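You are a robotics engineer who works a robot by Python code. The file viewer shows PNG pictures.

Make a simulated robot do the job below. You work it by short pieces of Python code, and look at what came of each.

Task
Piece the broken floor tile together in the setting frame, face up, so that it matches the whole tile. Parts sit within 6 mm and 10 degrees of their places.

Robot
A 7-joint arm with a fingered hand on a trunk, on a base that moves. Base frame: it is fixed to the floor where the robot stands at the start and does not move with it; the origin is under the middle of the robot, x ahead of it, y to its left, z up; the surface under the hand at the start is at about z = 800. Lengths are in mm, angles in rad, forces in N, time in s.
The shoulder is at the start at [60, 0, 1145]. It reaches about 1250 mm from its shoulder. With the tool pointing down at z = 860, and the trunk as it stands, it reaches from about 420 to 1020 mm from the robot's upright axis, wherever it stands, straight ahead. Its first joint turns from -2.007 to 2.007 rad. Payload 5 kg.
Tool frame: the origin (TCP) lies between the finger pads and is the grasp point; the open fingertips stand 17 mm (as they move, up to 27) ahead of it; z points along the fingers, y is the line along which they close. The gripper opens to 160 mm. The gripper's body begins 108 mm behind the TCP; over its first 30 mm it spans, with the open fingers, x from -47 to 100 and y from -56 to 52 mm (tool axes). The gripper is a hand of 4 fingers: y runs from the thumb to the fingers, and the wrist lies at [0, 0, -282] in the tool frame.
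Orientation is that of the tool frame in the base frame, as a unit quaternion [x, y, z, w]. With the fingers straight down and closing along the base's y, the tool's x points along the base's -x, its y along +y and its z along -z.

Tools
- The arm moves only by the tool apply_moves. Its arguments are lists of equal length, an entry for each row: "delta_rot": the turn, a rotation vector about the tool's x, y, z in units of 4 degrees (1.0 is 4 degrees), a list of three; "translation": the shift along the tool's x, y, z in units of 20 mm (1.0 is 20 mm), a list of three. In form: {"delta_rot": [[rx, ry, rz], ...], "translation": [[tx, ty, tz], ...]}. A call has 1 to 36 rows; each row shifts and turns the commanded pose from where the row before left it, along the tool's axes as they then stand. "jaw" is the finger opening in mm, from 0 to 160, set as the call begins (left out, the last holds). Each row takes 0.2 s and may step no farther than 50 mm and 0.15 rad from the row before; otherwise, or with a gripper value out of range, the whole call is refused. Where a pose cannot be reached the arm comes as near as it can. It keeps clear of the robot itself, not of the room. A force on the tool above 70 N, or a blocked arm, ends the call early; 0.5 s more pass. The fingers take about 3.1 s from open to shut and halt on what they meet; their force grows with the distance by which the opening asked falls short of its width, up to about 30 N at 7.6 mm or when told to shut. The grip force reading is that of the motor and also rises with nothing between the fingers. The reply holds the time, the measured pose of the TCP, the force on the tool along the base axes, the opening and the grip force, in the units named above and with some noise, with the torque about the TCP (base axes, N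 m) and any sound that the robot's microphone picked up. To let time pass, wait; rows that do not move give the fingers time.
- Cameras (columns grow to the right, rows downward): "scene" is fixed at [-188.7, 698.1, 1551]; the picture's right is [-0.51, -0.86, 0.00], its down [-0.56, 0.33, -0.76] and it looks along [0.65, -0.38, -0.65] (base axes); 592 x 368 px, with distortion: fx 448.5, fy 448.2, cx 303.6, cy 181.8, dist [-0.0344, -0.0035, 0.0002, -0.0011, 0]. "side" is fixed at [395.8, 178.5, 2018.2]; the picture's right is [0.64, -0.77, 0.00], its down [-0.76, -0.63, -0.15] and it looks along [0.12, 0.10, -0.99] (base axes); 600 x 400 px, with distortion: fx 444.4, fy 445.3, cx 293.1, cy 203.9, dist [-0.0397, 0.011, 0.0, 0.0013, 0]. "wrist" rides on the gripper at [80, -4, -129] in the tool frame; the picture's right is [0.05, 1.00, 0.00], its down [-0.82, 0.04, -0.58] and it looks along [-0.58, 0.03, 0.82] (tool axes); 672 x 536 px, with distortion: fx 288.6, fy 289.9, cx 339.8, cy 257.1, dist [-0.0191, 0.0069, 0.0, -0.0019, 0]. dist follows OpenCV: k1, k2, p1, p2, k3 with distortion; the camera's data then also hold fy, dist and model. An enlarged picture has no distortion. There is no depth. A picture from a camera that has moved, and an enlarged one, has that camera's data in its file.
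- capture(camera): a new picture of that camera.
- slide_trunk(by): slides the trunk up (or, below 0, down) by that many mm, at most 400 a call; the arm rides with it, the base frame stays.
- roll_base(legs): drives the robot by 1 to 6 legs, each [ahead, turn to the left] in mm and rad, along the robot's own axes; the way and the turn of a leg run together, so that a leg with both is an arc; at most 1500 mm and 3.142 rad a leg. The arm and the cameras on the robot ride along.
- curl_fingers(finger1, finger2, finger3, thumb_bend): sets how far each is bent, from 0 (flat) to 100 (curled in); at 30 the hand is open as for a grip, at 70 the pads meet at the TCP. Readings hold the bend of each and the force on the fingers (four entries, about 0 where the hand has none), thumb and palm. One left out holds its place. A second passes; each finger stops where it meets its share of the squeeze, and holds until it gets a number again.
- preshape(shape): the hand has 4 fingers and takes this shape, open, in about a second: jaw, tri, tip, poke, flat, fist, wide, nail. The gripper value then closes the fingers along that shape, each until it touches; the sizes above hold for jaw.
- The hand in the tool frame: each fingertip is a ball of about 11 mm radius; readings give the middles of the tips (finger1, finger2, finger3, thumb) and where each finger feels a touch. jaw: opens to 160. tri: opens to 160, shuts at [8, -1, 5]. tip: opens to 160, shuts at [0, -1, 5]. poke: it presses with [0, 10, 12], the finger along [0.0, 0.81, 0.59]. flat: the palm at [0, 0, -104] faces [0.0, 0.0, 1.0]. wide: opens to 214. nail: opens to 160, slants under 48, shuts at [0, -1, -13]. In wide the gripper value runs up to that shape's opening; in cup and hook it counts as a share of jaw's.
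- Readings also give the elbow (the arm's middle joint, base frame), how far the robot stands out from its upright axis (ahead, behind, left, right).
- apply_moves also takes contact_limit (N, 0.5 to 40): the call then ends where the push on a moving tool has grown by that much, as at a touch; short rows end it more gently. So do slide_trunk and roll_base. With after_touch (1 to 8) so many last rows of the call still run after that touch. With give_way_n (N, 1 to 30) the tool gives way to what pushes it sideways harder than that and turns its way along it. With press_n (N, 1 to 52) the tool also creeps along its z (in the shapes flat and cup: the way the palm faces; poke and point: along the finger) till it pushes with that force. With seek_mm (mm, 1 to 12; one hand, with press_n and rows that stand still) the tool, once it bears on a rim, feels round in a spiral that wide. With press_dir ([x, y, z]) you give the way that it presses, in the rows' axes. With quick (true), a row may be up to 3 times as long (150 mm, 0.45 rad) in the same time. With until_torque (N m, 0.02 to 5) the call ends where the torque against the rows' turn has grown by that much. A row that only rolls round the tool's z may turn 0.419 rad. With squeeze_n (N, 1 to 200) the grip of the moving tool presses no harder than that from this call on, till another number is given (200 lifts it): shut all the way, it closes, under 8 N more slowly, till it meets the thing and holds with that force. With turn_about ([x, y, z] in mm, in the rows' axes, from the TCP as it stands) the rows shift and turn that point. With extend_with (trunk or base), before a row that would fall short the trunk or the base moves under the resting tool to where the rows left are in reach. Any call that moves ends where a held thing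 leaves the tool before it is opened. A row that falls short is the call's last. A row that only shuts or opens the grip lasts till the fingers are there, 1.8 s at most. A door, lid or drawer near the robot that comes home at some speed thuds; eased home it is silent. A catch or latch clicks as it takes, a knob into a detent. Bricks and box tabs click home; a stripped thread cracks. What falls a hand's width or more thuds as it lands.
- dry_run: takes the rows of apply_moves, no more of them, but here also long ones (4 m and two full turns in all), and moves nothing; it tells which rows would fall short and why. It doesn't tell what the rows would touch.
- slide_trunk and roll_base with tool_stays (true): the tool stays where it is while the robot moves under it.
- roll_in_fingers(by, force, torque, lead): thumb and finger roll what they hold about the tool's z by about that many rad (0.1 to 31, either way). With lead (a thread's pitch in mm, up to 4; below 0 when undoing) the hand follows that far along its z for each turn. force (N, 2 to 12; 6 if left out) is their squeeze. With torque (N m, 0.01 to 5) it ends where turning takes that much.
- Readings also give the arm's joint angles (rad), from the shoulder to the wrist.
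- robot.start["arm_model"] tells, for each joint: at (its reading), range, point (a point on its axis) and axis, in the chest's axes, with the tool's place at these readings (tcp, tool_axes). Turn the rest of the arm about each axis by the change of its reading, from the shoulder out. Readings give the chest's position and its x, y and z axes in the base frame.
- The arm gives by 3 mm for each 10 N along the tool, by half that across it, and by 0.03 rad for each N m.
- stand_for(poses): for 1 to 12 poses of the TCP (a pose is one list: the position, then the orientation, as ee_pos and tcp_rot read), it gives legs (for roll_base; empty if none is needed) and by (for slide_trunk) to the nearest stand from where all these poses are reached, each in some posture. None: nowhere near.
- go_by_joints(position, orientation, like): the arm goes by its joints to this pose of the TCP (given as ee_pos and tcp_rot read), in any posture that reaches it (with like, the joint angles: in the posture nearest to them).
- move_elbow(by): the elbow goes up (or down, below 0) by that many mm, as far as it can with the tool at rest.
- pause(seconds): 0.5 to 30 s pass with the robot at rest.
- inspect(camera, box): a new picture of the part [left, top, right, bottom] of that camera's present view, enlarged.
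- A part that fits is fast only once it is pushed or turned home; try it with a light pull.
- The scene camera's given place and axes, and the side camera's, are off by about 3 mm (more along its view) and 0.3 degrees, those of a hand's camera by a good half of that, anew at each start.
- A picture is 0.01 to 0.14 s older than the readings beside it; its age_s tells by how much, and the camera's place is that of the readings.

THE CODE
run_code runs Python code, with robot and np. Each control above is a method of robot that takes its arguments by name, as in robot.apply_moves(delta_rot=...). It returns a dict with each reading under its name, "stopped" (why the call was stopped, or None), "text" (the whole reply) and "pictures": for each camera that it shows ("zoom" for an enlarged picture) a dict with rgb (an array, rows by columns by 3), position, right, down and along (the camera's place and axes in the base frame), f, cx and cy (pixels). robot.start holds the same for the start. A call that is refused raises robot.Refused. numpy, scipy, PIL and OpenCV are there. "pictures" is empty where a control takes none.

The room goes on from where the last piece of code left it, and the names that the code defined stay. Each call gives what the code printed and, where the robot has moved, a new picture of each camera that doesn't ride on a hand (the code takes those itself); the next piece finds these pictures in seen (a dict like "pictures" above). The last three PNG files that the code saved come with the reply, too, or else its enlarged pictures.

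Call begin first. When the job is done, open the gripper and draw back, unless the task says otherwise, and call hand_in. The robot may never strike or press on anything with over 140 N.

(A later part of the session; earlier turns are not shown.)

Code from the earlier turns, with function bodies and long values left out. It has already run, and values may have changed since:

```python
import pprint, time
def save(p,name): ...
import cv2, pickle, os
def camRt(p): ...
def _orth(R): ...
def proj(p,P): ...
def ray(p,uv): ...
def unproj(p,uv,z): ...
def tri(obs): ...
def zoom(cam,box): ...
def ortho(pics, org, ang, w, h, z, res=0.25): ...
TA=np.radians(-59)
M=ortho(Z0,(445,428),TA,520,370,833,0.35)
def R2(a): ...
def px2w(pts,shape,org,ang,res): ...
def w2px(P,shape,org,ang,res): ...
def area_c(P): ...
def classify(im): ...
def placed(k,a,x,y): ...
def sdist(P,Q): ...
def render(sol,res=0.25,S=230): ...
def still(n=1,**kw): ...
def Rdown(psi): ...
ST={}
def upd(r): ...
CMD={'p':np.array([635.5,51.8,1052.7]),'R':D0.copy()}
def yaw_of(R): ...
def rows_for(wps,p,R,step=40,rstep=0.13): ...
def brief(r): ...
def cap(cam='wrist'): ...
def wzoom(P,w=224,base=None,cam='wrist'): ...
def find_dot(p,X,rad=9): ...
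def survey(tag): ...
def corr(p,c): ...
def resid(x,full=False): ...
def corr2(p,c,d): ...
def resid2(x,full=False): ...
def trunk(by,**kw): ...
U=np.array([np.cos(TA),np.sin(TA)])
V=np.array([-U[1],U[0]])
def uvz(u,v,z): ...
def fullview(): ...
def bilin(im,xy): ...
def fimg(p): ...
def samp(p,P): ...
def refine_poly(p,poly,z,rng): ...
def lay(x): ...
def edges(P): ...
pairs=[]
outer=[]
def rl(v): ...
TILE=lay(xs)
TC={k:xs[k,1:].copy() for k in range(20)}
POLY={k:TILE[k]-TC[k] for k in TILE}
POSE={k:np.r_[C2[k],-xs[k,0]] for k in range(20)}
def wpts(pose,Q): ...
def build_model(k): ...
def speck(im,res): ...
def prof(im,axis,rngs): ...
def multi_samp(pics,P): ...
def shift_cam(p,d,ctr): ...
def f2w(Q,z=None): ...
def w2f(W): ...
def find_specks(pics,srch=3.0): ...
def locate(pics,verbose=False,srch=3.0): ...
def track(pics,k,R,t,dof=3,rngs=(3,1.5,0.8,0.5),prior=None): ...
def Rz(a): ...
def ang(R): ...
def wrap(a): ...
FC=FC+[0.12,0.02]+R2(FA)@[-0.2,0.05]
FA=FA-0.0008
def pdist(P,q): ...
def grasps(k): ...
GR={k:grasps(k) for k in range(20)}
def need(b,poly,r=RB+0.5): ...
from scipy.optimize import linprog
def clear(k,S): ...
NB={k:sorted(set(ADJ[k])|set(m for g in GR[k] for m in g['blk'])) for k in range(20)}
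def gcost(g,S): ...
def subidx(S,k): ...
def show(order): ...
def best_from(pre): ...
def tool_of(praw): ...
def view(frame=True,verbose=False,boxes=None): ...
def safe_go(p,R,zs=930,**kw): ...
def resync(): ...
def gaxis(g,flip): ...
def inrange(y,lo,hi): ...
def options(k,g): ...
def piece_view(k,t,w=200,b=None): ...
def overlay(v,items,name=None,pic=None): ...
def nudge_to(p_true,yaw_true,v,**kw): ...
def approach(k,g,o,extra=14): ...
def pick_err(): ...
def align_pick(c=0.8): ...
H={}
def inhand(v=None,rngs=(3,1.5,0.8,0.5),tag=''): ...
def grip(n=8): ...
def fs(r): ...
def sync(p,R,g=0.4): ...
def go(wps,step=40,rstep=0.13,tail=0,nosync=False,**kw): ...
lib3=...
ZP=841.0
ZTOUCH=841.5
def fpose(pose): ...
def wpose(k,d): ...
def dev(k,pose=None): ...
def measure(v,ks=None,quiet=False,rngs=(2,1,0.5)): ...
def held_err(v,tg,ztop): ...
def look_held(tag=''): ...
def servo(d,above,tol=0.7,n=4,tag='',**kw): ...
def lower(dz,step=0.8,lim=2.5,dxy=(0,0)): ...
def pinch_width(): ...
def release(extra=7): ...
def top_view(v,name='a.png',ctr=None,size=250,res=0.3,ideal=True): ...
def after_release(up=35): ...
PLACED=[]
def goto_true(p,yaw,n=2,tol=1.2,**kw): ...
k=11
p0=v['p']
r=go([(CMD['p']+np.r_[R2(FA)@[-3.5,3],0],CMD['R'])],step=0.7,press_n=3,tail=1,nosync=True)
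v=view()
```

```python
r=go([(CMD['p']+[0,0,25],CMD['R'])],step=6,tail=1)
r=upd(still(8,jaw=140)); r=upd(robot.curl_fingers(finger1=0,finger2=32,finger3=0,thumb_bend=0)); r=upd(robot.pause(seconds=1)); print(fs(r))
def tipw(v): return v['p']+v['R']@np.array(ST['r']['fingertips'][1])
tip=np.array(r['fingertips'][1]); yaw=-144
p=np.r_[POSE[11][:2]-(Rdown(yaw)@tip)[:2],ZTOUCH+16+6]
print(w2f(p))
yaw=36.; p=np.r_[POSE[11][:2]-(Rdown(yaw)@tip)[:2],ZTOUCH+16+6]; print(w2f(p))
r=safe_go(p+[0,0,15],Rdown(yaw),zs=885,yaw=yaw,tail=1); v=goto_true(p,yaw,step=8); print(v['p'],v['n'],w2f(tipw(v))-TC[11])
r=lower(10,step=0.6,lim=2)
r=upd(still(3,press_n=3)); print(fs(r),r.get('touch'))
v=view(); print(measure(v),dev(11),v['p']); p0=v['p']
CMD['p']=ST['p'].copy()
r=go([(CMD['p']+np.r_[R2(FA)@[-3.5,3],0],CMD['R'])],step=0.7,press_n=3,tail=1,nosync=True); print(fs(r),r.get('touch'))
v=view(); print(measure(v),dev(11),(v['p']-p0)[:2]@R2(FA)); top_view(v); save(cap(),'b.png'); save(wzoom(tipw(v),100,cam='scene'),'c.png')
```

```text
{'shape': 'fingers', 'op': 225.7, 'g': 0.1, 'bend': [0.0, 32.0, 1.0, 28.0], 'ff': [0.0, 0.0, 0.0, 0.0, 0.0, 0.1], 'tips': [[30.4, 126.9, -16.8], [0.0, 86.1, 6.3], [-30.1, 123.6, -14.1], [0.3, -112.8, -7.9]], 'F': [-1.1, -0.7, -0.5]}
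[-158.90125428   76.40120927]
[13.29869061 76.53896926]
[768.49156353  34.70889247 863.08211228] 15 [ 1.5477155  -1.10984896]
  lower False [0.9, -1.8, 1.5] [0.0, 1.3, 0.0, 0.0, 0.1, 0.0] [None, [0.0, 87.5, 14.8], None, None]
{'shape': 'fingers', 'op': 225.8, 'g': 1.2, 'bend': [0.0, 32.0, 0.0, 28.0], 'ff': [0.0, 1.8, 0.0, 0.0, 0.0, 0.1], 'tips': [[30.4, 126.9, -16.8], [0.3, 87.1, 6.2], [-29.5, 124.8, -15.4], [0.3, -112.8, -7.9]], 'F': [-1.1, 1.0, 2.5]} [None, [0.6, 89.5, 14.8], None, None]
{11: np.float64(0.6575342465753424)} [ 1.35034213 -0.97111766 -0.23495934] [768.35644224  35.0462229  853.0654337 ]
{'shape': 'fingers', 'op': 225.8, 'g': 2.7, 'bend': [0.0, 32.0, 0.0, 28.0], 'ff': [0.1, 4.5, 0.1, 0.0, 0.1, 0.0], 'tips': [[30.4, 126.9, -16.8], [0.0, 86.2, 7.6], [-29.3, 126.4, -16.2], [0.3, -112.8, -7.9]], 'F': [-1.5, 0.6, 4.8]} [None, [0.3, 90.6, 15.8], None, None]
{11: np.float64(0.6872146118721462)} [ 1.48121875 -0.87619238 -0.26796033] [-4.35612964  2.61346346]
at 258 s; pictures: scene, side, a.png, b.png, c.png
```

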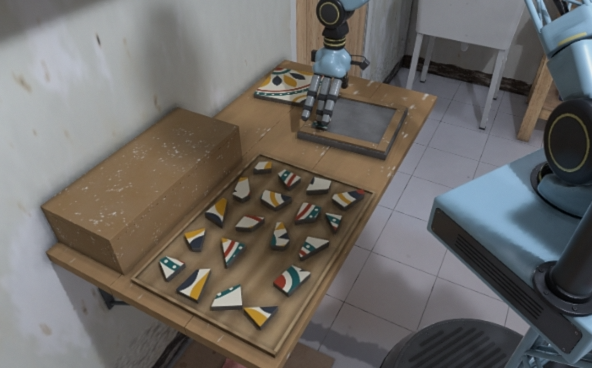

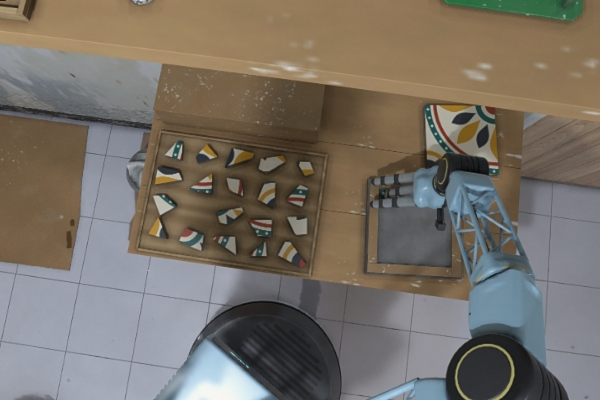

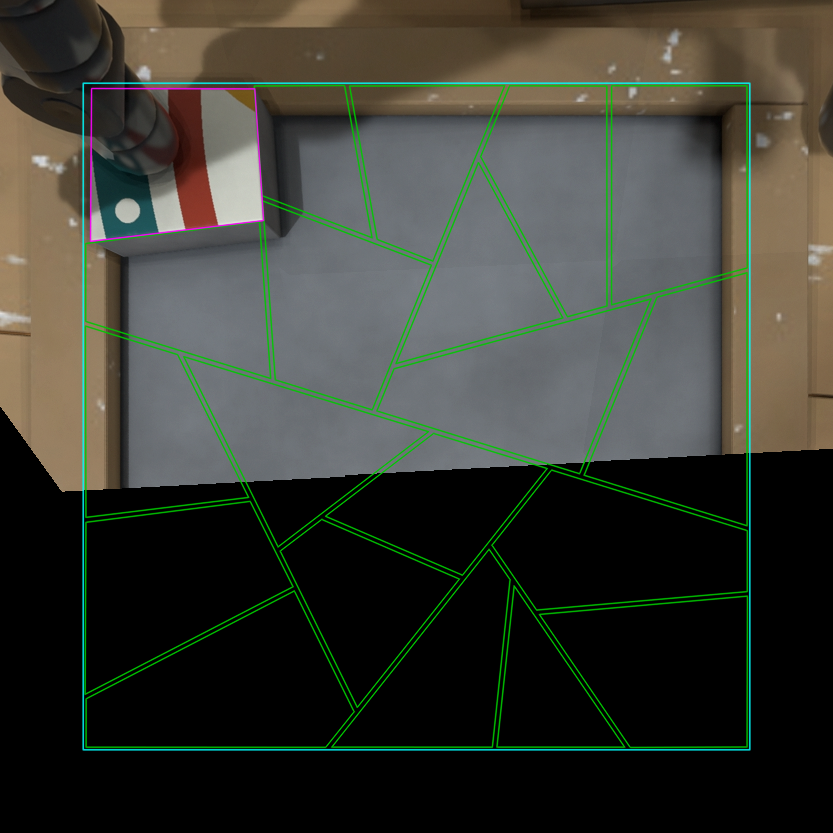

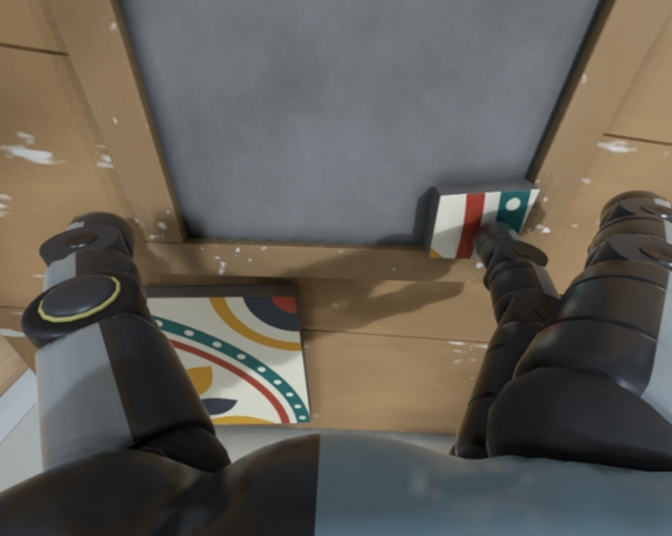

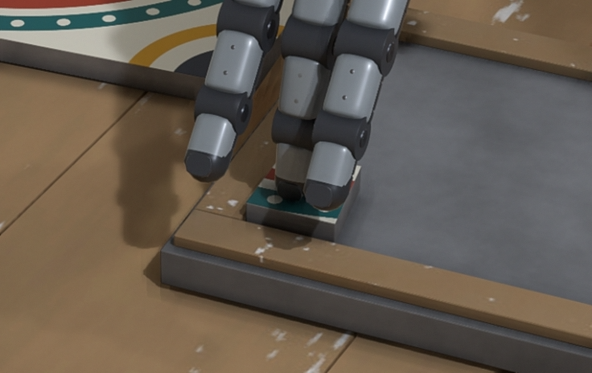

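```python
lib4=r'''
ZPROBE=837.0   # TCP height when the probe finger touches the frame floor
def probe_shape():
    if ST['r']['shape']=='fingers' and abs(ST['r']['bend'][1]-32)<3: return
    upd(still(6,jaw=140,squeeze_n=30)); upd(robot.curl_fingers(finger1=0,finger2=32,finger3=0,thumb_bend=0)); upd(robot.pause(seconds=0.5))
def fpoly(k): return w2f(wpts(POSE[k],POLY[k]))
def push_start(k,dirn,at=None,r=11.0,gap=3.0):
    d=np.asarray(dirn,float); d/=np.linalg.norm(d); P=fpoly(k); c=w2f(POSE[k][:2]) if at is None else np.asarray(at,float)
    T,N,L=edges(P); s=[((P[i]-c)@N[i])/(-d@N[i]) if -d@N[i]>1e-6 else 1e9 for i in range(len(L))]; i=int(np.argmin(s))
    cp=c-d*s[i]; b=cp+N[i]*r; run=gap/(-d@N[i]); st=b-d*run
    room=min([pdist(fpoly(m),st) for m in PLACED if m!=k]+[100-abs(st).max()+1.5])
    return st,run,d,room
def push(k,dirn,dist,at=None,lim=2.5,yaw=None,gap=3.0,minroom=11.5):
    st,run,d,room=push_start(k,dirn,at,gap=gap); print('push',k,'start',st.round(1),'room %.1f'%room)
    if room<minroom: print('  no room'); return None
    if CMD['p'][2]<868: go([(np.r_[CMD['p'][:2],870],CMD['R'])],step=8)
    probe_shape(); tip=np.array(ST['r']['fingertips'][1])*[0,1,1]
    if yaw is None:
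        best=None
        for y in np.arange(-200,101,10.):
            Rf=R2(-FA)@Rdown(y)[:2,:2]; tc=st-Rf@tip[:2]; cam=tc+Rf@[80,0]
            c=np.linalg.norm(cam-Rf@[70,0])/60+abs(y-CMD['yaw'])/100+3*max(0,-(Rf[:,1]@d))*0
            if best is None or c<best[0]: best=(c,y)
        yaw=best[1]
    Ry=Rdown(yaw); xy=f2w(st)-(Ry@tip)[:2]
    safe_go(np.r_[xy,868],Ry,zs=870,yaw=yaw,tail=1)
    v=goto_true(np.r_[xy,ZPROBE+16+3],yaw,step=6,tol=1.0,n=3)
    r=go([(CMD['p']+[0,0,ZPROBE+3.5-v['p'][2]],CMD['R'])],step=1.5,contact_limit=2.5,tail=1,nosync=True)
    if r['stopped']:
        print('  touched on the way down',r['ee_pos'],r['force'],r.get('touch'))
        if r['ee_pos'][2]>ZPROBE+7: go([(CMD['p']+[0,0,25],CMD['R'])],step=5); return None
        go([(CMD['p']+[0,0,2.5],CMD['R'])],nosync=True)
    v=view(); e=st+d*(run+dist)-w2f(v['p']+v['R']@tip); dz=ZPROBE+3.5-v['p'][2]
    r=go([(CMD['p']+np.r_[R2(FA)@e,dz],CMD['R'])],step=0.6,contact_limit=lim,tail=1,nosync=True)
    print('  pushed',bool(r['stopped']),r['force'],r['finger forces'][1],r.get('touch'))
    go([(CMD['p']+np.r_[R2(FA)@(-d*2.5),2],CMD['R']),(CMD['p']+np.r_[R2(FA)@(-d*2.5),32],CMD['R'])],step=4,tail=2,nosync=True)
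    v=view(); measure(v,rngs=(4,2,1,0.5)); print('  now',k,dev(k).round(1),'specks',v['n']); top_view(v); return v
'''
exec(lib4); open('lib4.py','w').write(lib4)
v=push(11,(-1,0.45),3.5)
```

```text
push 11 start [-32.2  64. ] room 37.5
  pushed True [1.5, -1.8, -0.1] 2.4 [None, [5.6, 98.3, 5.1], None, None]
   11 moved [-2.1  0.4  0.2] now [-0.7 -0.4 -0.1] q0.95
  now 11 [-0.7 -0.4 -0.1] specks 27
at 272 s; pictures: scene, side, a.png
```

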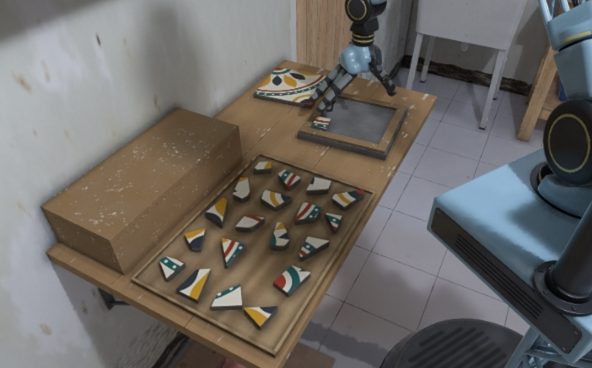

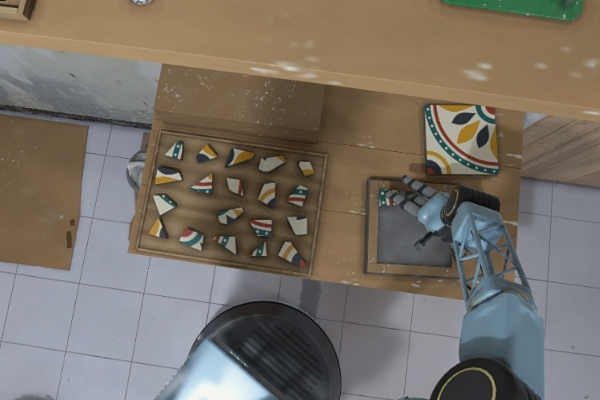

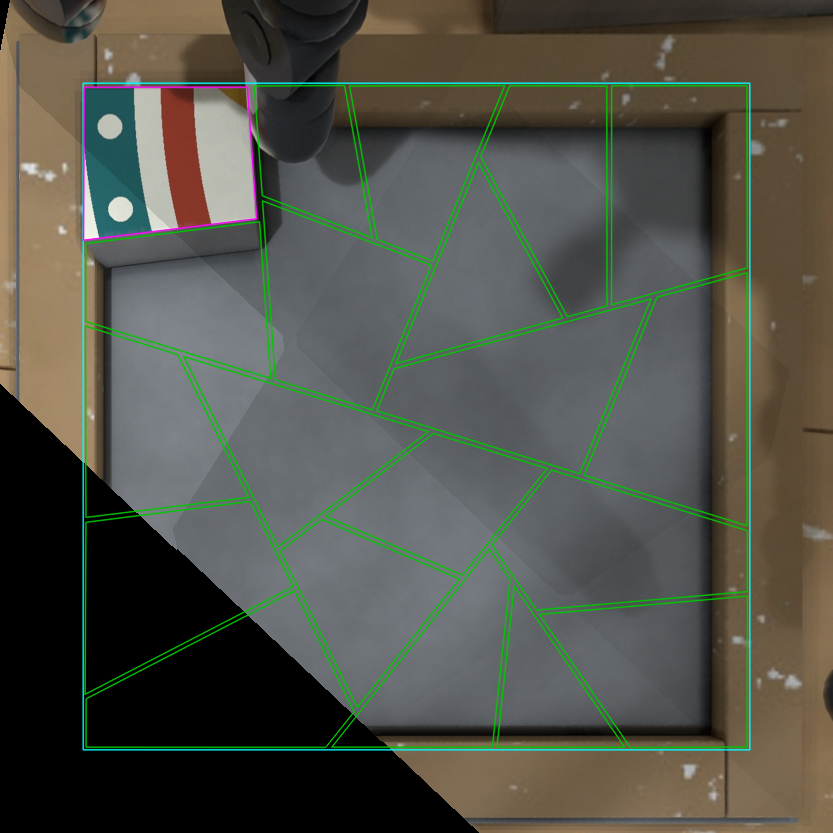

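```python
lib5=r'''
G0=1.39
def contacts():
    out=[]
    for a,i,m,j,s0,s1 in pairs:
        T,N,L=edges(TILE[a])
        for s in (s0,s1): out.append((a,m,TILE[a][i]+T[i]*s,N[i]))
    for a,i,n in outer:
        for q in (i,(i+1)%len(TILE[a])): out.append((a,-1,TILE[a][q],n))
    return out
CON=contacts()
def jac(k,p,n):
    r=p-TC[k]; return np.array([n[0],n[1],np.radians(n[1]*r[0]-n[0]*r[1])])
def plan(order,gmin=0.35,verbose=False,free=()):
    todo=[k for k in order if k not in PLACED]; mov=todo+list(free); ix={k:i for i,k in enumerate(mov)}; nv=13; n=len(mov)*nv
    # per shard: 0-2 pose, 3-5 |pose|, 6-7 entry, 8-10 clearance steps, 11 |entry-pose|, 12 slack
    A=[];b=[];rank={k:(todo.index(k) if k in todo else -1) for k in range(20)}
    def term(row,k,J,entry=False):
        if k not in ix: return J@dev(k)
        o=ix[k]*nv
        if entry: row[o+6:o+8]+=J[:2]; row[o+2]+=J[2]
        else: row[o:o+3]+=J
        return 0.0
    for a,m,p,nn in CON:
        if a not in ix and m not in ix: continue
        g0=G0 if m>=0 else 0.7
        for entry in (False,True):
            late=a if (m<0 or rank[a]>rank[m]) else m
            if entry and late not in todo: continue
            row=np.zeros(n); c=term(row,a,jac(a,p,nn),entry and late==a)
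            if m>=0: c+=term(row,m,-jac(m,p,nn),entry and late==m)
            lv=late if late in ix else (a if a in ix else m); row[ix[lv]*nv+12]-=1
            if entry: row[ix[late]*nv+8:ix[late]*nv+11]+=1; A.append(row); b.append(g0-c+(0.3 if m<0 else 0))
            else: A.append(row); b.append(g0-c-(gmin if m>=0 else gmin*0.6))
    cost=np.zeros(n); bd=[]
    for k in mov:
        o=ix[k]*nv; d0=dev(k) if k in free else np.zeros(3)
        for j in range(3):
            for sg in (1,-1): row=np.zeros(n); row[o+j]=sg; row[o+3+j]=-1; A.append(row); b.append(sg*d0[j])
        for t in np.arange(8)*np.pi/4:
            row=np.zeros(n); u=np.array([np.cos(t),np.sin(t)]); row[o+6:o+8]=u; row[o:o+2]=-u; row[o+11]=-1; A.append(row); b.append(0)
            row=np.zeros(n); row[o:o+2]=u; A.append(row); b.append(3.2)
        cost[o+3:o+6]=[0.04,0.04,0.25]; cost[o+8:o+11]=[-4,-1.2,-0.3] if k in todo else 0; cost[o+11]=0.04; cost[o+12]=50
        bd+=[(None,None)]*2+[(-3,3)]+[(0,None)]*3+[(None,None)]*2+[(0,1.6),(0,0.7),(0,0.7),(0,5),(0,None)]
    r=linprog(cost,A_ub=np.array(A),b_ub=b,bounds=bd); X=r.x.reshape(-1,nv)
    out={k:dict(d=X[ix[k],:3],e=np.r_[X[ix[k],6:8],X[ix[k],2]],c=X[ix[k],8:11].sum()-X[ix[k],12]) for k in mov}
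    if verbose:
        for k in mov: print(k,'final',out[k]['d'].round(1),'entry',out[k]['e'][:2].round(1),'clear %.1f'%out[k]['c'])
    return out
def gaps(k,d=None):
    d=dev(k) if d is None else d; out={}
    for a,m,p,nn in CON:
        if a==k and (m<0 or m in PLACED): g=(G0 if m>=0 else 0.7)-jac(a,p,nn)@d+(jac(m,p,nn)@dev(m) if m>=0 else 0); key=m if m>=0 else 'rim%d%d'%tuple(nn)
        elif m==k and a in PLACED: g=G0-jac(a,p,nn)@dev(a)+jac(m,p,nn)@d; key=a
        else: continue
        out.setdefault(key,[]).append(round(float(g),1))
    return out
def align_pick(c=None):
    c=PICKC[0]
    for it in range(5):
        v,tg,yw,el,dy=pick_err()
        if (abs(el[0])<1.0 and abs(el[1])<2.0 and abs(el[2]-c)<0.75 and abs(dy)<2) or it==4: break
        t2=v['p']+(tg+[0,0,c]-v['p'])*(1 if it==0 else 0.8)
        r=nudge_to(t2,yw,v,step=1.2,contact_limit=3,tail=1,nosync=True)
        if r['stopped']: print('  touched',r.get('touch'),r['force'])
    overlay(v,[(H['k'],H['R'],H['t'],(255,0,255))],'a.png')
PICKC=[2.5]
def pick(k,g,o,c=2.5,extra=13,hold=6):
    PICKC[0]=c
    if CMD['p'][2]<868: go([(np.r_[CMD['p'][:2],872],CMD['R'])],step=8)
    approach(k,g,o,extra); return finish_pick(hold)
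def finish_pick(hold=6):
    r=grip(3); inhand(tag='gripped')
    r=go([(CMD['p']+[0,0,6],CMD['R'])],step=2,nosync=True); r=go([(CMD['p']+[0,0,16],CMD['R'])],step=5,tail=1,nosync=True); inhand(tag='lifted')
    if min(r['finger forces'][1],r['finger forces'][4])<1.2 or H['tl'][2]>9: raise RuntimeError('not held')
    if hold>3: r=upd(still(3,squeeze_n=hold))
    r=upd(robot.curl_fingers(finger1=0,finger3=0)); r=upd(still(3,squeeze_n=30)); print(' ',r['bend'],r['finger forces'])
    v=inhand(tag='held'); overlay(v,[(H['k'],H['R'],H['t'],(255,0,255))],'b.png')
def tip_need(d,opened=3.5):
    """least TCP height for the held shard at deviation d"""
    k=H['k']; tg=wpose(k,d); Q=Rz(wrap(tg[2]-ang(H['R']))); v=H['v']; f=ST['r']['fingertips']; h=0; why='floor'
    for tip,sg,r in ((f[1],1,12.0),(f[3],-1,14.0)):
        for op in (0,opened,opened+2):
            q=w2f(tg[:2]+(Q@(v['p']+v['R']@np.array([0,tip[1]+sg*op,4.0])-H['t']))[:2])
            obs=[(max(pdist(fpoly(m),q),0),16,m) for m in PLACED if m!=k]+[(max(100-abs(q).max(),0),7,'rim')]
            for dd,hh,m in obs:
                if dd<r:
                    x=hh-(r-np.sqrt(r*r-dd*dd))*0.95
                    if x>h: h=x; why=m
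    return ZTOUCH+h,why
def carry(e,above=21):
    k=H['k']; o=H['o']; tg=wpose(k,e); Ry=Rdown(o['yq']); yq=o['yq']+np.degrees(wrap(tg[2]-ang(Ry@H['Rl']))); Ry=Rdown(yq)
    p=np.r_[tg[:2],ZP+above+2]-Ry@H['tl']
    r=safe_go(p+[0,0,12],Ry,zs=900,yaw=yq,step=30,rstep=0.11)
    if r['stopped']: raise RuntimeError(r['stopped'])
    r=go([(p,Ry)],step=4,tail=1); print(' carried',r['joint angles'][6],r['finger forces'])
    return servo(e,above,tol=0.7)
def descend(e,d):
    zt,why=max(tip_need(e),tip_need(d),key=lambda x:x[0]); v=H['v']; zf=v['p'][2]-(H['t'][2]-ZP); zend=max(zt+0.7,zf+0.3)
    print('  end height %.1f (%s), shard on floor at %.1f'%(zend,why,zf)); H['zend']=zend; H['above']=zend-zf
    de=(e-H['d'])[:2]*0.6
    r=lower(v['p'][2]-zend,step=0.8,dxy=de); v=look_held(); print('  gaps',gaps(H['k'],H['d'])); return r,v
def slide_home(d,n=3,tol=0.55):
    for it in range(n):
        v=H['v']; e=H['d']-d
        if np.hypot(*e[:2])<tol and abs(e[2])<0.8 and H['t'][2]-ZP-H['above']<1.5: break
        p,yw=held_err(v,wpose(H['k'],d),ZP+H['above'])
        r=nudge_to(v['p']+(p-v['p'])*0.85,yw,v,step=0.7,contact_limit=2.5,tail=1,nosync=True)
        v=look_held(); 
        if r['stopped']: print('  stopped',r['force'],r.get('touch')); break
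    measure(H['v']); print('  gaps',gaps(H['k'],H['d']))
def best_grasp(k,edges_=None):
    S=set(PLACED); gs=[g for g in GR[k] if edges_ is None or (g['i'],g['j'])==edges_]
    g=min(gs,key=lambda g:gcost(g,S)[0]); print(k,'e%d-%d b%.0f da%d off%d mg%.0f w%.0f'%(g['i'],g['j'],g['beta'],g['da'],g['off'],g['mg'],g['w']),'h%.0f'%gcost(g,S)[1],'rim',g['rim'])
    os_=options(k,g)
    for o in os_:
        c,a=gaxis(g,o['flip']); w=wpts(POSE[k],c); y=Rdown(o['yp'])[:2,1]; rm=[]
        for sg in (1,-1):
            q=w+sg*y*(g['w']/2+12+7); rm.append(min([pdist(wpts(POSE[m],POLY[m]),q) for m in range(20) if m!=k and m not in PLACED]+[q@U+369,91-q@U,q@V-439,759-q@V]))
        o['room']=rm; print('  ',{a:np.round(b,0).tolist() for a,b in o.items()})
    return g,os_
'''
exec(lib5); open('lib5.py','w').write(lib5)
ORDER=[11,16,12,5,15,1,2,4,19,8,10,6,7,9,17,18,13,0,3,14]
PL=plan(ORDER,verbose=True)
print([ (px2w(q,M.shape,(445,428),TA,0.35)@U, px2w(q,M.shape,(445,428),TA,0.35)@V) for q in [(82,84),(1396,1003)]])
g,os_=best_grasp(16)
```

```text
16 final [-0. -0. -0.] entry [-2. -2.] clear 3.0
12 final [ 1. -0. -0.] entry [-1.6 -2. ] clear 3.0
5 final [ 0.5  0.7 -0. ] entry [-2.  -2.2] clear 3.0
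15 final [ 1.3  0.1 -0. ] entry [-0.5 -0.7] clear 3.0
1 final [ 2.3  0.5 -0. ] entry [-1.6 -2. ] clear 3.0
2 final [ 1.4  0.4 -0. ] entry [-2.6 -2.6] clear 3.0
4 final [ 2.3  0.5 -0. ] entry [ 1.1 -2. ] clear 3.0
19 final [-0.5 -0.5 -0. ] entry [2. 2.] clear 3.0
8 final [-0.5 -1.7 -0. ] entry [2.  2.6] clear 3.0
10 final [-0.5 -1.7 -0. ] entry [2.  0.3] clear 3.0
6 final [-2.6  0.2 -0. ] entry [ 1.1 -1.2] clear 3.0
7 final [-0.1  1.9 -0. ] entry [-0.9 -0.6] clear 3.0
9 final [-0.5 -0.  -0. ] entry [ 4.5 -0.9] clear 2.4
17 final [-0.1 -0.5 -0. ] entry [3.5 2. ] clear 3.0
18 final [-0.4 -0.  -0. ] entry [1.8 2. ] clear 3.0
13 final [-0.   0.1 -0. ] entry [-2.   5.1] clear 3.0
0 final [-0. -0. -0.] entry [-0.2  0.9] clear 2.3
3 final [-0. -0. -0.] entry [-0.6  0.8] clear 1.6
14 final [-0. -0. -0.] entry [0.4 0.2] clear 2.3
[(np.float64(-368.8506613655299), np.float64(757.2757448739432)), (np.float64(91.04933863446999), np.float64(435.6257448739432))]
16 e0-2 b0 da0 off0 mg24 w41 h0 rim True
   {'flip': 0, 'yp': 108.0, 'yq': 36.0, 'vmax': 549.0, 'vcam': 483.0, 'room': [2.0, 55.0]}
   {'flip': 1, 'yp': -72.0, 'yq': -144.0, 'vmax': 623.0, 'vcam': 523.0, 'room': [56.0, 3.0]}
at 272 s; pictures: none, as the robot has not moved
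```

```python
for k in range(20):
    for g in GR[k]:
        g.setdefault('cost0',g['cost'])
        if k in PLACED: continue
        y=(g['b1']-g['b2'])/np.linalg.norm(g['b1']-g['b2']); qs=[wpts(POSE[k],g['b1']+5*y),wpts(POSE[k],g['b2']-5*y)]
        g['wall']=min(min(q@U+370,92-q@U,q@V-435,758-q@V) for q in qs)
        g['near']={m:min(pdist(wpts(POSE[m],POLY[m]),q) for q in qs) for m in range(20) if m!=k and m not in PLACED}
        g['near']={m:d for m,d in g['near'].items() if d<13}
        g['box']=min([o['vmax'] for o in options(k,g)]+[999])
        g['cost']=g['cost0']+max(0,12-g['wall'])*0.8+(20 if g['box']>782 else 0)
    if k not in PLACED:
        seenp=set(); s_=''
        for g in sorted(GR[k],key=lambda g:g['cost']):
            if (g['i'],g['j']) not in seenp: seenp.add((g['i'],g['j'])); s_+=' | e%d-%d b%.0f wall%.0f box%.0f %s c%.1f'%(g['i'],g['j'],g['beta'],g['wall'],g['box'],{m:round(d) for m,d in g['near'].items()},g['cost'])
        print(k,s_)
from functools import lru_cache
@lru_cache(None)
def stepcost(k,S):
    ne=len(set([i for a,i,m,j,_,_ in pairs if a==k and m in S]+[j for a,i,m,j,_,_ in pairs if m==k and a in S]+[i for a,i,n in outer if a==k]))
    return min(gcost(g,S)[0] for g in GR[k])+{0:5,1:1.2}.get(ne,0)
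def ocost(order,lim=1e9):
    S=set(PLACED); c=0
    for k in order:
        if k in PLACED: continue
        c+=stepcost(k,frozenset(S&set(NB[k]))); S.add(k)
    if c>lim: return 1e9
    pl=plan(order); return c+sum(np.interp(p['c'],[1.2,1.6,2.3,3],[6,4,1.3,0])+0.1*np.hypot(*p['d'][:2]) for p in pl.values())
def anneal(start,T=40,seed=0,temp=0.7):
    rs=np.random.RandomState(seed); cur=[k for k in start if k not in PLACED]; cc=ocost(cur); best=(cc,cur); t0=time.time(); n=0
    while time.time()-t0<T:
        o=list(cur); x=o.pop(rs.randint(len(o))); o.insert(rs.randint(len(o)+1),x); th=cc-temp*(1-(time.time()-t0)/T)*np.log(rs.rand()); c=ocost(o,th-2); n+=1
        if c<th: cur,cc=o,c
        if cc<best[0]: best=(cc,cur)
    return best,n
t0=time.time(); print(ocost(ORDER),time.time()-t0)
B1=anneal(ORDER,45,0); print(B1)
B2=anneal([16,12,1,4,5,15,2,14,9,10,6,7,3,13,18,17,0,8,19],45,1); print(B2)
```

```text
0  | e1-3 b20 wall18 box776 {} c2.1 | e0-2 b7 wall5 box786 {} c26.4
1  | e0-2 b11 wall17 box833 {} c21.0 | e1-3 b16 wall20 box842 {} c21.4
2  | e0-3 b26 wall15 box794 {} c24.3 | e0-2 b16 wall-2 box792 {} c32.3
3  | e1-3 b11 wall8 box861 {} c24.0 | e2-4 b19 wall15 box788 {} c24.9 | e0-2 b17 wall5 box790 {} c34.6
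4  | e1-3 b3 wall19 box791 {} c20.3 | e0-2 b11 wall4 box787 {} c27.5
5  | e0-2 b11 wall38 box709 {} c0.7 | e1-3 b16 wall-6 box724 {} c16.1
6  | e0-2 b23 wall99 box696 {} c2.9 | e1-2 b27 wall112 box719 {} c3.9
7  | e1-3 b3 wall107 box702 {} c0.3 | e0-2 b7 wall82 box708 {} c0.4
8  | e1-3 b10 wall103 box683 {} c0.6 | e0-2 b13 wall77 box713 {} c1.2
9  | e0-2 b2 wall44 box717 {} c0.4 | e1-3 b12 wall22 box707 {} c0.8
10  | e1-3 b13 wall17 box635 {} c0.9 | e0-2 b12 wall29 box705 {} c1.3
12  | e1-3 b14 wall95 box695 {} c1.2 | e2-4 b8 wall101 box629 {} c1.8 | e0-3 b11 wall80 box618 {} c7.2
13  | e0-2 b2 wall64 box679 {18: 4} c0.2 | e1-3 b17 wall86 box600 {} c1.6
14  | e0-2 b2 wall35 box701 {} c0.3 | e1-3 b13 wall6 box622 {} c5.6
15  | e0-1 b25 wall23 box558 {} c3.4 | e1-2 b26 wall10 box548 {} c5.5
16  | e1-3 b8 wall42 box536 {} c0.4 | e0-2 b0 wall9 box550 {} c2.7
17  | e1-3 b16 wall20 box550 {} c1.4 | e0-3 b26 wall25 box553 {} c4.5 | e0-2 b28 wall43 box552 {} c4.9
18  | e0-2 b20 wall13 box546 {} c2.2 | e1-2 b28 wall40 box544 {} c4.6
19  | e0-2 b14 wall14 box550 {} c1.0 | e1-4 b13 wall5 box547 {} c8.2
109.61127487917638 0.035630226135253906
((np.float64(108.99910326824008), [16, 12, 15, 19, 5, 2, 8, 10, 1, 6, 17, 18, 9, 13, 4, 3, 14, 7, 0]), 1978)
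((np.float64(108.99910326824008), [19, 16, 8, 17, 12, 18, 5, 15, 13, 1, 2, 3, 10, 4, 6, 9, 7, 14, 0]), 2144)
at 272 s; pictures: none, as the robot has not moved
```

```python
def options(k,g):
    out=[]
    for flip in (0,1):
        c,a=gaxis(g,flip); yp=inrange(a+np.degrees(POSE[k][2]),-200,160); yq=inrange(a+np.degrees(FA),-238,122)
        w=wpts(POSE[k],c); R=Rdown(yp)[:2,:2]; h=(g['w']+13)/2
        hull=np.array([(42,137),(-42,137),(18,-h*0.6-66),(-18,-h*0.6-66),(15,-h-26),(-15,-h-26)])@R.T+w
        cam=np.array([(104,20),(104,-28)])@R.T+w
        out.append(dict(flip=flip,yp=yp,yq=yq,vmax=(hull@V).max(),vcam=(cam@V).max()))
    return out
for k in range(5):
    seenp=set()
    for g in sorted(GR[k],key=lambda g:g['cost0']):
        if (g['i'],g['j']) in seenp: continue
        seenp.add((g['i'],g['j'])); print(k,'e%d-%d b%.0f w%.0f wall%.0f c%.1f'%(g['i'],g['j'],g['beta'],g['w'],g['wall'],g['cost0']),[{a:round(b) for a,b in o.items()} for o in options(k,g)])
for k in range(5):
    for g in GR[k]: g['cost']=g['cost0']
for k in (5,14,19,16,15):
    for g in GR[k]: g['cost']=g['cost0']+min(2.5,max(0,12-g['wall'])*0.8)
stepcost.cache_clear()
print(ocost(ORDER),ocost(B1[0][1]))
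Bs=[anneal(s_,30,i,1.0)[0] for i,s_ in enumerate([ORDER,B1[0][1],[16,12,1,4,5,15,2,14,9,10,6,7,3,13,18,17,0,8,19]])]
for b_ in Bs: print(b_)
b_=min(Bs); S=set(PLACED); pl=plan(b_[1])
for k in b_[1]:
    g=min(GR[k],key=lambda g:gcost(g,S)[0]); print(k,'e%d-%d b%.0f da%d off%d'%(g['i'],g['j'],g['beta'],g['da'],g['off']),'h%.0f'%gcost(g,S)[1],'rim' if g['rim'] else '','wall %.0f'%g['wall'],'final',pl[k]['d'].round(1),'clear %.1f'%pl[k]['c']); S.add(k)
```

```text
0 e0-2 b7 w46 wall5 c0.7 [{'flip': 0, 'yp': 107, 'yq': -190, 'vmax': 800, 'vcam': 715}, {'flip': 1, 'yp': -73, 'yq': -10, 'vmax': 858, 'vcam': 761}]
0 e1-3 b20 w34 wall18 c2.1 [{'flip': 0, 'yp': -161, 'yq': -98, 'vmax': 750, 'vcam': 823}, {'flip': 1, 'yp': 19, 'yq': 82, 'vmax': 786, 'vcam': 618}]
1 e0-2 b11 w49 wall17 c1.0 [{'flip': 0, 'yp': 70, 'yq': 115, 'vmax': 781, 'vcam': 651}, {'flip': 1, 'yp': -110, 'yq': -65, 'vmax': 833, 'vcam': 809}]
1 e1-3 b16 w33 wall20 c1.4 [{'flip': 0, 'yp': -196, 'yq': -150, 'vmax': 783, 'vcam': 804}, {'flip': 1, 'yp': -16, 'yq': 30, 'vmax': 842, 'vcam': 657}]
2 e0-2 b16 w36 wall-2 c1.4 [{'flip': 0, 'yp': 132, 'yq': -55, 'vmax': 807, 'vcam': 772}, {'flip': 1, 'yp': -48, 'yq': -235, 'vmax': 868, 'vcam': 726}]
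2 e0-3 b26 w42 wall15 c4.3 [{'flip': 0, 'yp': -186, 'yq': -13, 'vmax': 784, 'vcam': 821}, {'flip': 1, 'yp': -6, 'yq': -193, 'vmax': 836, 'vcam': 649}]
3 e1-3 b11 w33 wall8 c0.7 [{'flip': 0, 'yp': 149, 'yq': 120, 'vmax': 799, 'vcam': 794}, {'flip': 1, 'yp': -31, 'yq': -60, 'vmax': 862, 'vcam': 689}]
3 e2-4 b19 w70 wall15 c4.9 [{'flip': 0, 'yp': -131, 'yq': -160, 'vmax': 809, 'vcam': 832}, {'flip': 1, 'yp': 49, 'yq': 20, 'vmax': 772, 'vcam': 636}]
3 e0-2 b17 w71 wall5 c9.0 [{'flip': 0, 'yp': 74, 'yq': 44, 'vmax': 792, 'vcam': 659}, {'flip': 1, 'yp': -106, 'yq': -136, 'vmax': 841, 'vcam': 808}]
4 e1-3 b3 w29 wall19 c0.3 [{'flip': 0, 'yp': -114, 'yq': 43, 'vmax': 833, 'vcam': 818}, {'flip': 1, 'yp': 66, 'yq': -137, 'vmax': 780, 'vcam': 651}]
4 e0-2 b11 w38 wall4 c1.2 [{'flip': 0, 'yp': 138, 'yq': -64, 'vmax': 802, 'vcam': 777}, {'flip': 1, 'yp': -42, 'yq': 116, 'vmax': 863, 'vcam': 709}]
44.82133109731092 47.08856845819801
(np.float64(44.121439185200586), [16, 12, 19, 8, 5, 10, 2, 6, 7, 15, 1, 0, 4, 17, 9, 18, 14, 13, 3])
(np.float64(45.128753835211064), [19, 16, 8, 12, 5, 2, 17, 10, 15, 18, 13, 3, 6, 0, 1, 4, 7, 9, 14])
(np.float64(44.16369287383121), [16, 12, 5, 2, 15, 1, 19, 8, 4, 10, 6, 7, 17, 18, 0, 9, 13, 14, 3])
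16 e1-3 b8 da0 off0 h0 rim wall 42 final [-0. -0. -0.] clear 3.0
12 e2-4 b8 da4 off-1 h0 rim wall 101 final [ 1. -0. -0.] clear 3.0
19 e0-2 b14 da0 off0 h0 rim wall 14 final [-0.5 -0.  -0. ] clear 3.0
8 e0-2 b13 da0 off0 h0 rim wall 77 final [-0.5 -0.5 -0. ] clear 3.0
5 e0-2 b11 da0 off0 h0 rim wall 38 final [ 0.5  0.7 -0. ] clear 3.0
10 e1-3 b13 da0 off0 h0 rim wall 17 final [-0.5 -0.5 -0. ] clear 3.0
2 e0-2 b16 da4 off-2 h0  wall -2 final [ 1.5  0.4 -0. ] clear 3.0
6 e1-2 b27 da0 off0 h0  wall 112 final [-1.9 -0.1 -0. ] clear 3.0
7 e1-3 b3 da0 off0 h12  wall 107 final [-1.3  1.6 -0. ] clear 3.0
15 e0-1 b25 da0 off0 h12  wall 23 final [ 1.3 -0.  -0. ] clear 3.0
1 e0-2 b11 da0 off2 h0 rim wall 16 final [ 2.3  0.4 -0. ] clear 3.0
0 e0-2 b7 da0 off0 h12  wall 5 final [-0.5 -0.  -0. ] clear 3.0
4 e0-2 b11 da0 off0 h2 rim wall 4 final [ 2.1  0.5 -0. ] clear 3.0
17 e1-3 b16 da0 off0 h12  wall 20 final [-2.  -0.2 -0. ] clear 2.9
9 e0-2 b2 da0 off0 h0 rim wall 44 final [-0.5 -0.  -0. ] clear 2.5
18 e1-2 b28 da0 off-1 h0 rim wall 40 final [-2.1 -0.  -0. ] clear 3.0
14 e0-2 b2 da0 off0 h12  wall 35 final [-0. -0. -0.] clear 2.3
13 e0-2 b2 da0 off0 h0 rim wall 64 final [-0.  -0.5 -0. ] clear 3.0
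3 e1-3 b11 da0 off0 h12  wall 8 final [-0.6 -0.  -0. ] clear 2.3
at 272 s; pictures: none, as the robot has not moved
```

```python
ORDER=[11,16,12,5,19,8,10,15,1,2,4,6,7,17,18,0,9,13,14,3]; print(ocost(ORDER))
g,os_=best_grasp(16)
```

```text
44.82133109731092
16 e1-3 b8 da0 off0 mg16 w60 h0 rim True
   {'flip': 0, 'yp': -155.0, 'yq': -226.0, 'vmax': 510.0, 'vcam': 587.0, 'room': [14.0, 23.0]}
   {'flip': 1, 'yp': 25.0, 'yq': -46.0, 'vmax': 536.0, 'vcam': 379.0, 'room': [23.0, 15.0]}
at 272 s; pictures: none, as the robot has not moved
```

```python
pick(16,g,os_[1],c=2.5)
PL=plan(ORDER); e,d=PL[16]['e'],np.array([0.5,0.5,0]); print(e,d)
v=carry(e); r,v=descend(e,d); top_view(v,'c.png')
```

```text
hover 0.98 0.01 [ 0.1 -2.3 -0.2] 0.1
 pick err (tool x,y,z) [-4.1 -0.4  8.2] yaw -0.1 q 0.98
 pick err (tool x,y,z) [1.  1.6 3.4] yaw -0.1 q 0.98
 pick err (tool x,y,z) [-0.1 -0.7  2.1] yaw -0.1 q 0.94
{'p': [293.3, 446.6, 830.0], 'yaw': 25.7, 'F': [-0.3, 0.1, 0.3], 'op': 56.5, 'g': 3.3, 'st': None} [0.1, 2.7, 0.0, 0.2, 2.8, 0.1] [None, [0.8, 29.1, 6.4], None, [1.8, -32.0, 4.1]] [[0.1, 37.8, 5.3], [-0.4, -41.5, 3.8]]
 inhand gripped [ 1.7 -0.5  2.4] moved [ 0.2  1.2 -0.2] tilt xy [0.2 0.3] turn 0.0 q 0.88
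 inhand lifted [ 1.8 -0.5  2.4] moved [0.  0.  0.1] tilt xy [0.3 0. ] turn -0.0 q 0.87
  [1.0, 57.0, 1.0, 56.0] [0.0, 4.9, 0.0, 0.0, 5.0, 0.1]
 inhand held [ 1.8 -0.7  2.2] moved [ 0.1 -0.2 -0.2] tilt xy [0.1 0. ] turn 0.0 q 0.84
[-2. -2. -0.] [0.5 0.5 0. ]
 carried -0.567 [0.0, 4.8, 0.1, 0.0, 4.9, 0.0]
 inhand  [ 1.7 -0.7  2.4] moved [-0.1  0.   0.2] tilt xy [ 0.1 -0.2] turn 0.0 q 0.92
  held dev [-2.  -3.2  0. ] above 21.5 tcp z 864.9 specks 6
 inhand  [ 1.7 -0.7  2.4] moved [ 0.  0. -0.] tilt xy [ 0.3 -0.1] turn -0.0 q 0.92
  held dev [-2.4 -2.3  0.1] above 21.7 tcp z 865.1 specks 6
  end height 849.2 (rim), shard on floor at 843.4
  lower False [0.7, 0.2, -0.7] [0.0, 4.9, 0.1, 0.0, 4.9, 0.0] [None, [0.7, 29.4, 5.8], None, [0.8, -30.6, 3.4]]
 inhand  [ 1.8 -0.7  2.3] moved [ 0.  0. -0.] tilt xy [ 0.3 -0.1] turn -0.0 q 0.92
  held dev [-2.8 -1.4  0.1] above 5.1 tcp z 848.5 specks 10
  gaps {'rim10': [3.5, 3.5], 'rim01': [2.1, 2.1]}
at 299 s; pictures: scene, side, a.png, b.png, c.png
```

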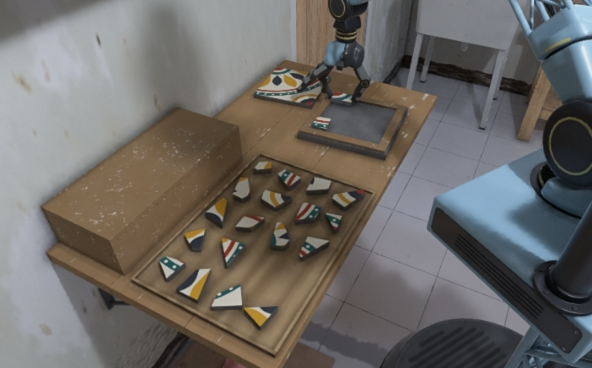

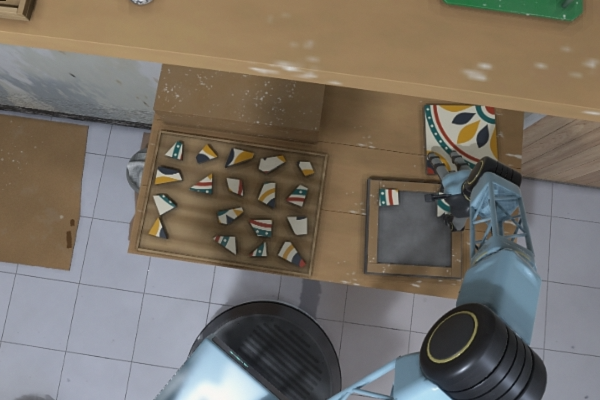

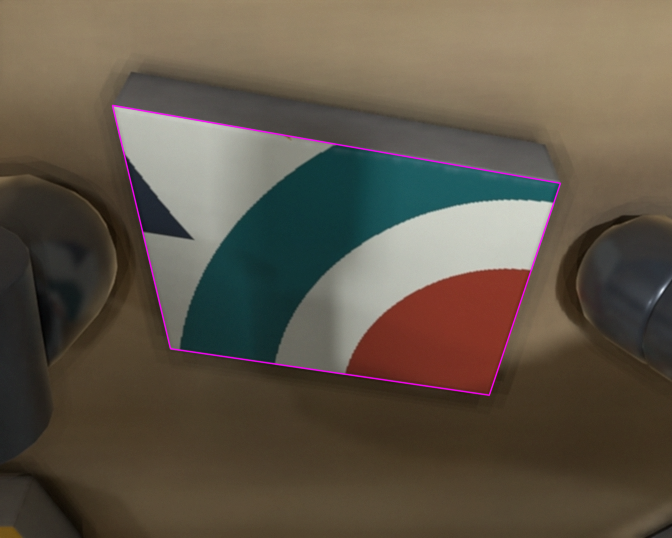

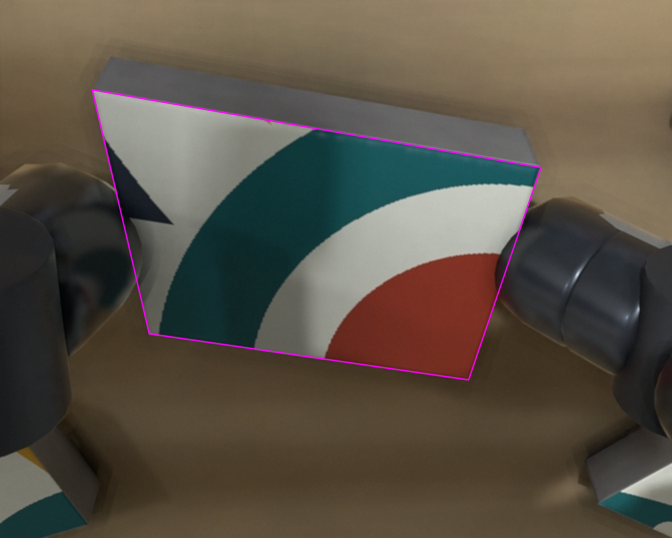

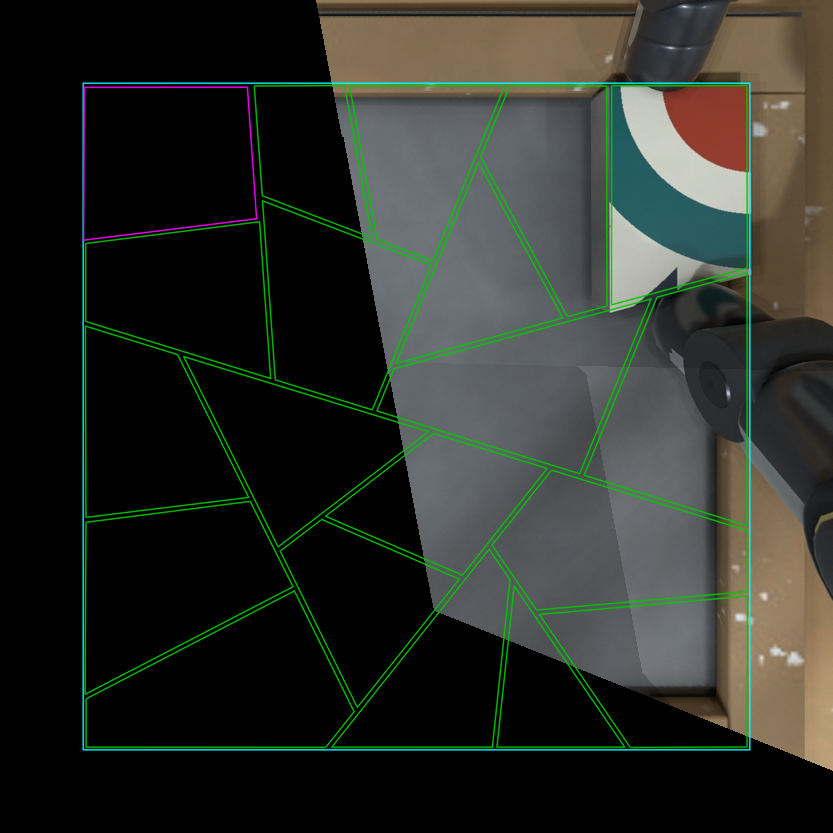

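```python
H['above']=5.0
slide_home(np.array([0.1,0.1,0])); release(); v=after_release()
```

```text
inhand  [ 1.8 -0.7  2.3] moved [0. 0. 0.] tilt xy [0.3 0. ] turn 0.0 q 0.92
  held dev [-0.3 -1.7  0.1] above 5.4 tcp z 848.7 specks 9
 inhand  [ 1.8 -0.9  2.3] moved [ 0.  -0.2 -0. ] tilt xy [ 0.2 -0.2] turn 0.1 q 0.91
  held dev [ 0.3  0.8 -0.1] above 4.8 tcp z 848.1 specks 8
 inhand  [ 1.8 -0.8  2.3] moved [0.  0.1 0. ] tilt xy [ 0.2 -0.2] turn -0.1 q 0.92
  held dev [-0.5 -0.4  0. ] above 5.4 tcp z 848.7 specks 9
  gaps {'rim10': [1.1, 1.2], 'rim01': [1.1, 1.1]}
  release 62.4 [0.0, 0.0, 0.0, 0.1, 0.0, 0.0] [-0.6, -0.9, 0.1] []
 laid 16 [-0.7 -0.8  0.3] dz -0.1 tilt 0.3 q 0.99 specks 17
at 306 s; pictures: scene, side, a.png
```

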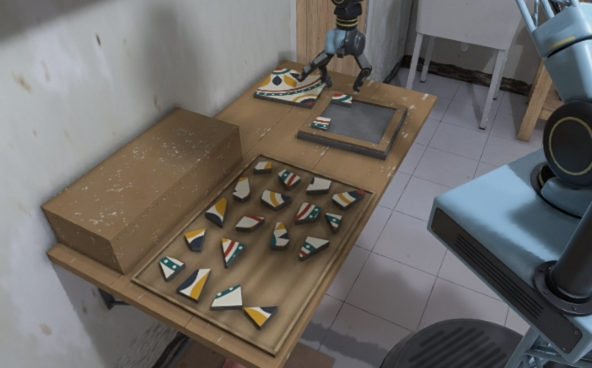

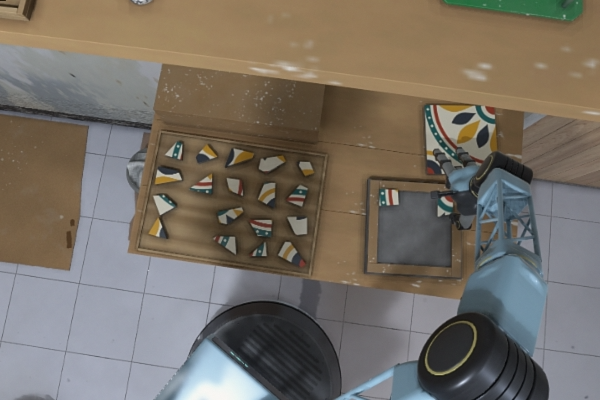

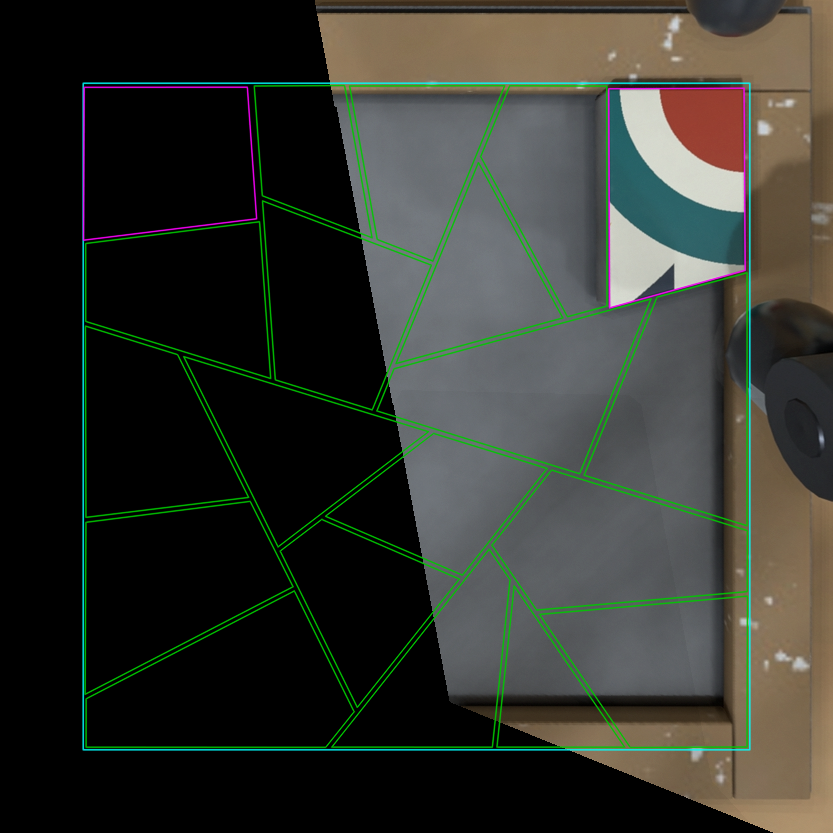

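```python
g,os_=best_grasp(12); PL=plan(ORDER); print(PL[12])
```

```text
12 e2-4 b8 da4 off-1 mg6 w69 h0 rim True
   {'flip': 0, 'yp': -119.0, 'yq': -224.0, 'vmax': 665.0, 'vcam': 662.0, 'room': [34.0, 43.0]}
   {'flip': 1, 'yp': 61.0, 'yq': -44.0, 'vmax': 621.0, 'vcam': 484.0, 'room': [43.0, 35.0]}
{'d': array([ 0.16603007, -0.70449908, -0.        ]), 'e': array([-2.48293955, -2.        , -0.        ]), 'c': np.float64(3.0)}
at 306 s; pictures: none, as the robot has not moved
```

```python
pick(12,g,os_[1],c=2.5)
e,d=np.array([-2.6,-2,0]),np.array([0.8,0.2,0])
v=carry(e); r,v=descend(e,d); top_view(v,'c.png')
```

```text
hover 1.0 0.01 [ 0.6 -0.9 -0.4] 0.1
 pick err (tool x,y,z) [-0.8 -2.3  7.6] yaw -0.1 q 1.0
 pick err (tool x,y,z) [-0.2  1.2  3.6] yaw -0.1 q 1.0
 pick err (tool x,y,z) [-0.5  0.4  2.1] yaw 0.2 q 1.0
{'p': [410.0, 408.3, 829.4], 'yaw': 60.4, 'F': [-0.6, -0.7, 0.2], 'op': 65.2, 'g': 2.9, 'st': None} [0.0, 2.9, 0.1, 0.1, 3.1, 0.1] [None, [2.1, 34.7, 5.6], None, [0.4, -35.3, 4.7]] [[0.3, 42.6, 5.9], [0.1, -46.1, 4.0]]
 inhand gripped [2.4 5.1 2.7] moved [0.1 0.5 0.2] tilt xy [0.  0.1] turn 0.0 q 0.92
 inhand lifted [2.4 5.1 2.9] moved [ 0.  -0.   0.1] tilt xy [-0.  -0.3] turn -0.0 q 0.9
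  [1.0, 54.0, 6.0, 54.0] [0.0, 5.5, 0.1, 0.0, 5.4, 0.0]
 inhand held [2.4 5.3 2.8] moved [ 0.   0.2 -0.1] tilt xy [ 0.4 -0.3] turn -0.0 q 0.9
 carried -0.559 [0.0, 5.2, 0.0, 0.1, 5.4, 0.0]
 inhand  [2.4 5.3 2.9] moved [-0.  0.  0.] tilt xy [ 0.5 -0.2] turn -0.0 q 0.87
  held dev [-2.5 -5.1  0.1] above 22.2 tcp z 866.0 specks 16
 inhand  [2.4 5.3 2.9] moved [ 0. -0. -0.] tilt xy [ 0.6 -0.1] turn -0.0 q 0.88
  held dev [-2.5 -1.7  0.2] above 21.5 tcp z 865.4 specks 18
  end height 851.5 (16), shard on floor at 843.8
  lower False [-0.3, -0.1, -0.4] [0.0, 5.3, 0.1, 0.1, 5.4, 0.0] [None, [1.2, 34.8, 5.4], None, [0.9, -34.5, 4.9]]
 inhand  [2.4 5.3 2.9] moved [ 0. -0.  0.] tilt xy [ 0.5 -0.2] turn -0.0 q 0.75
  held dev [-3.6 -1.4  0.2] above 6.4 tcp z 850.2 specks 12
  gaps {16: [4.3, 4.2], 'rim01': [2.1, 2.2]}
at 331 s; pictures: scene, side, a.png, b.png, c.png
```

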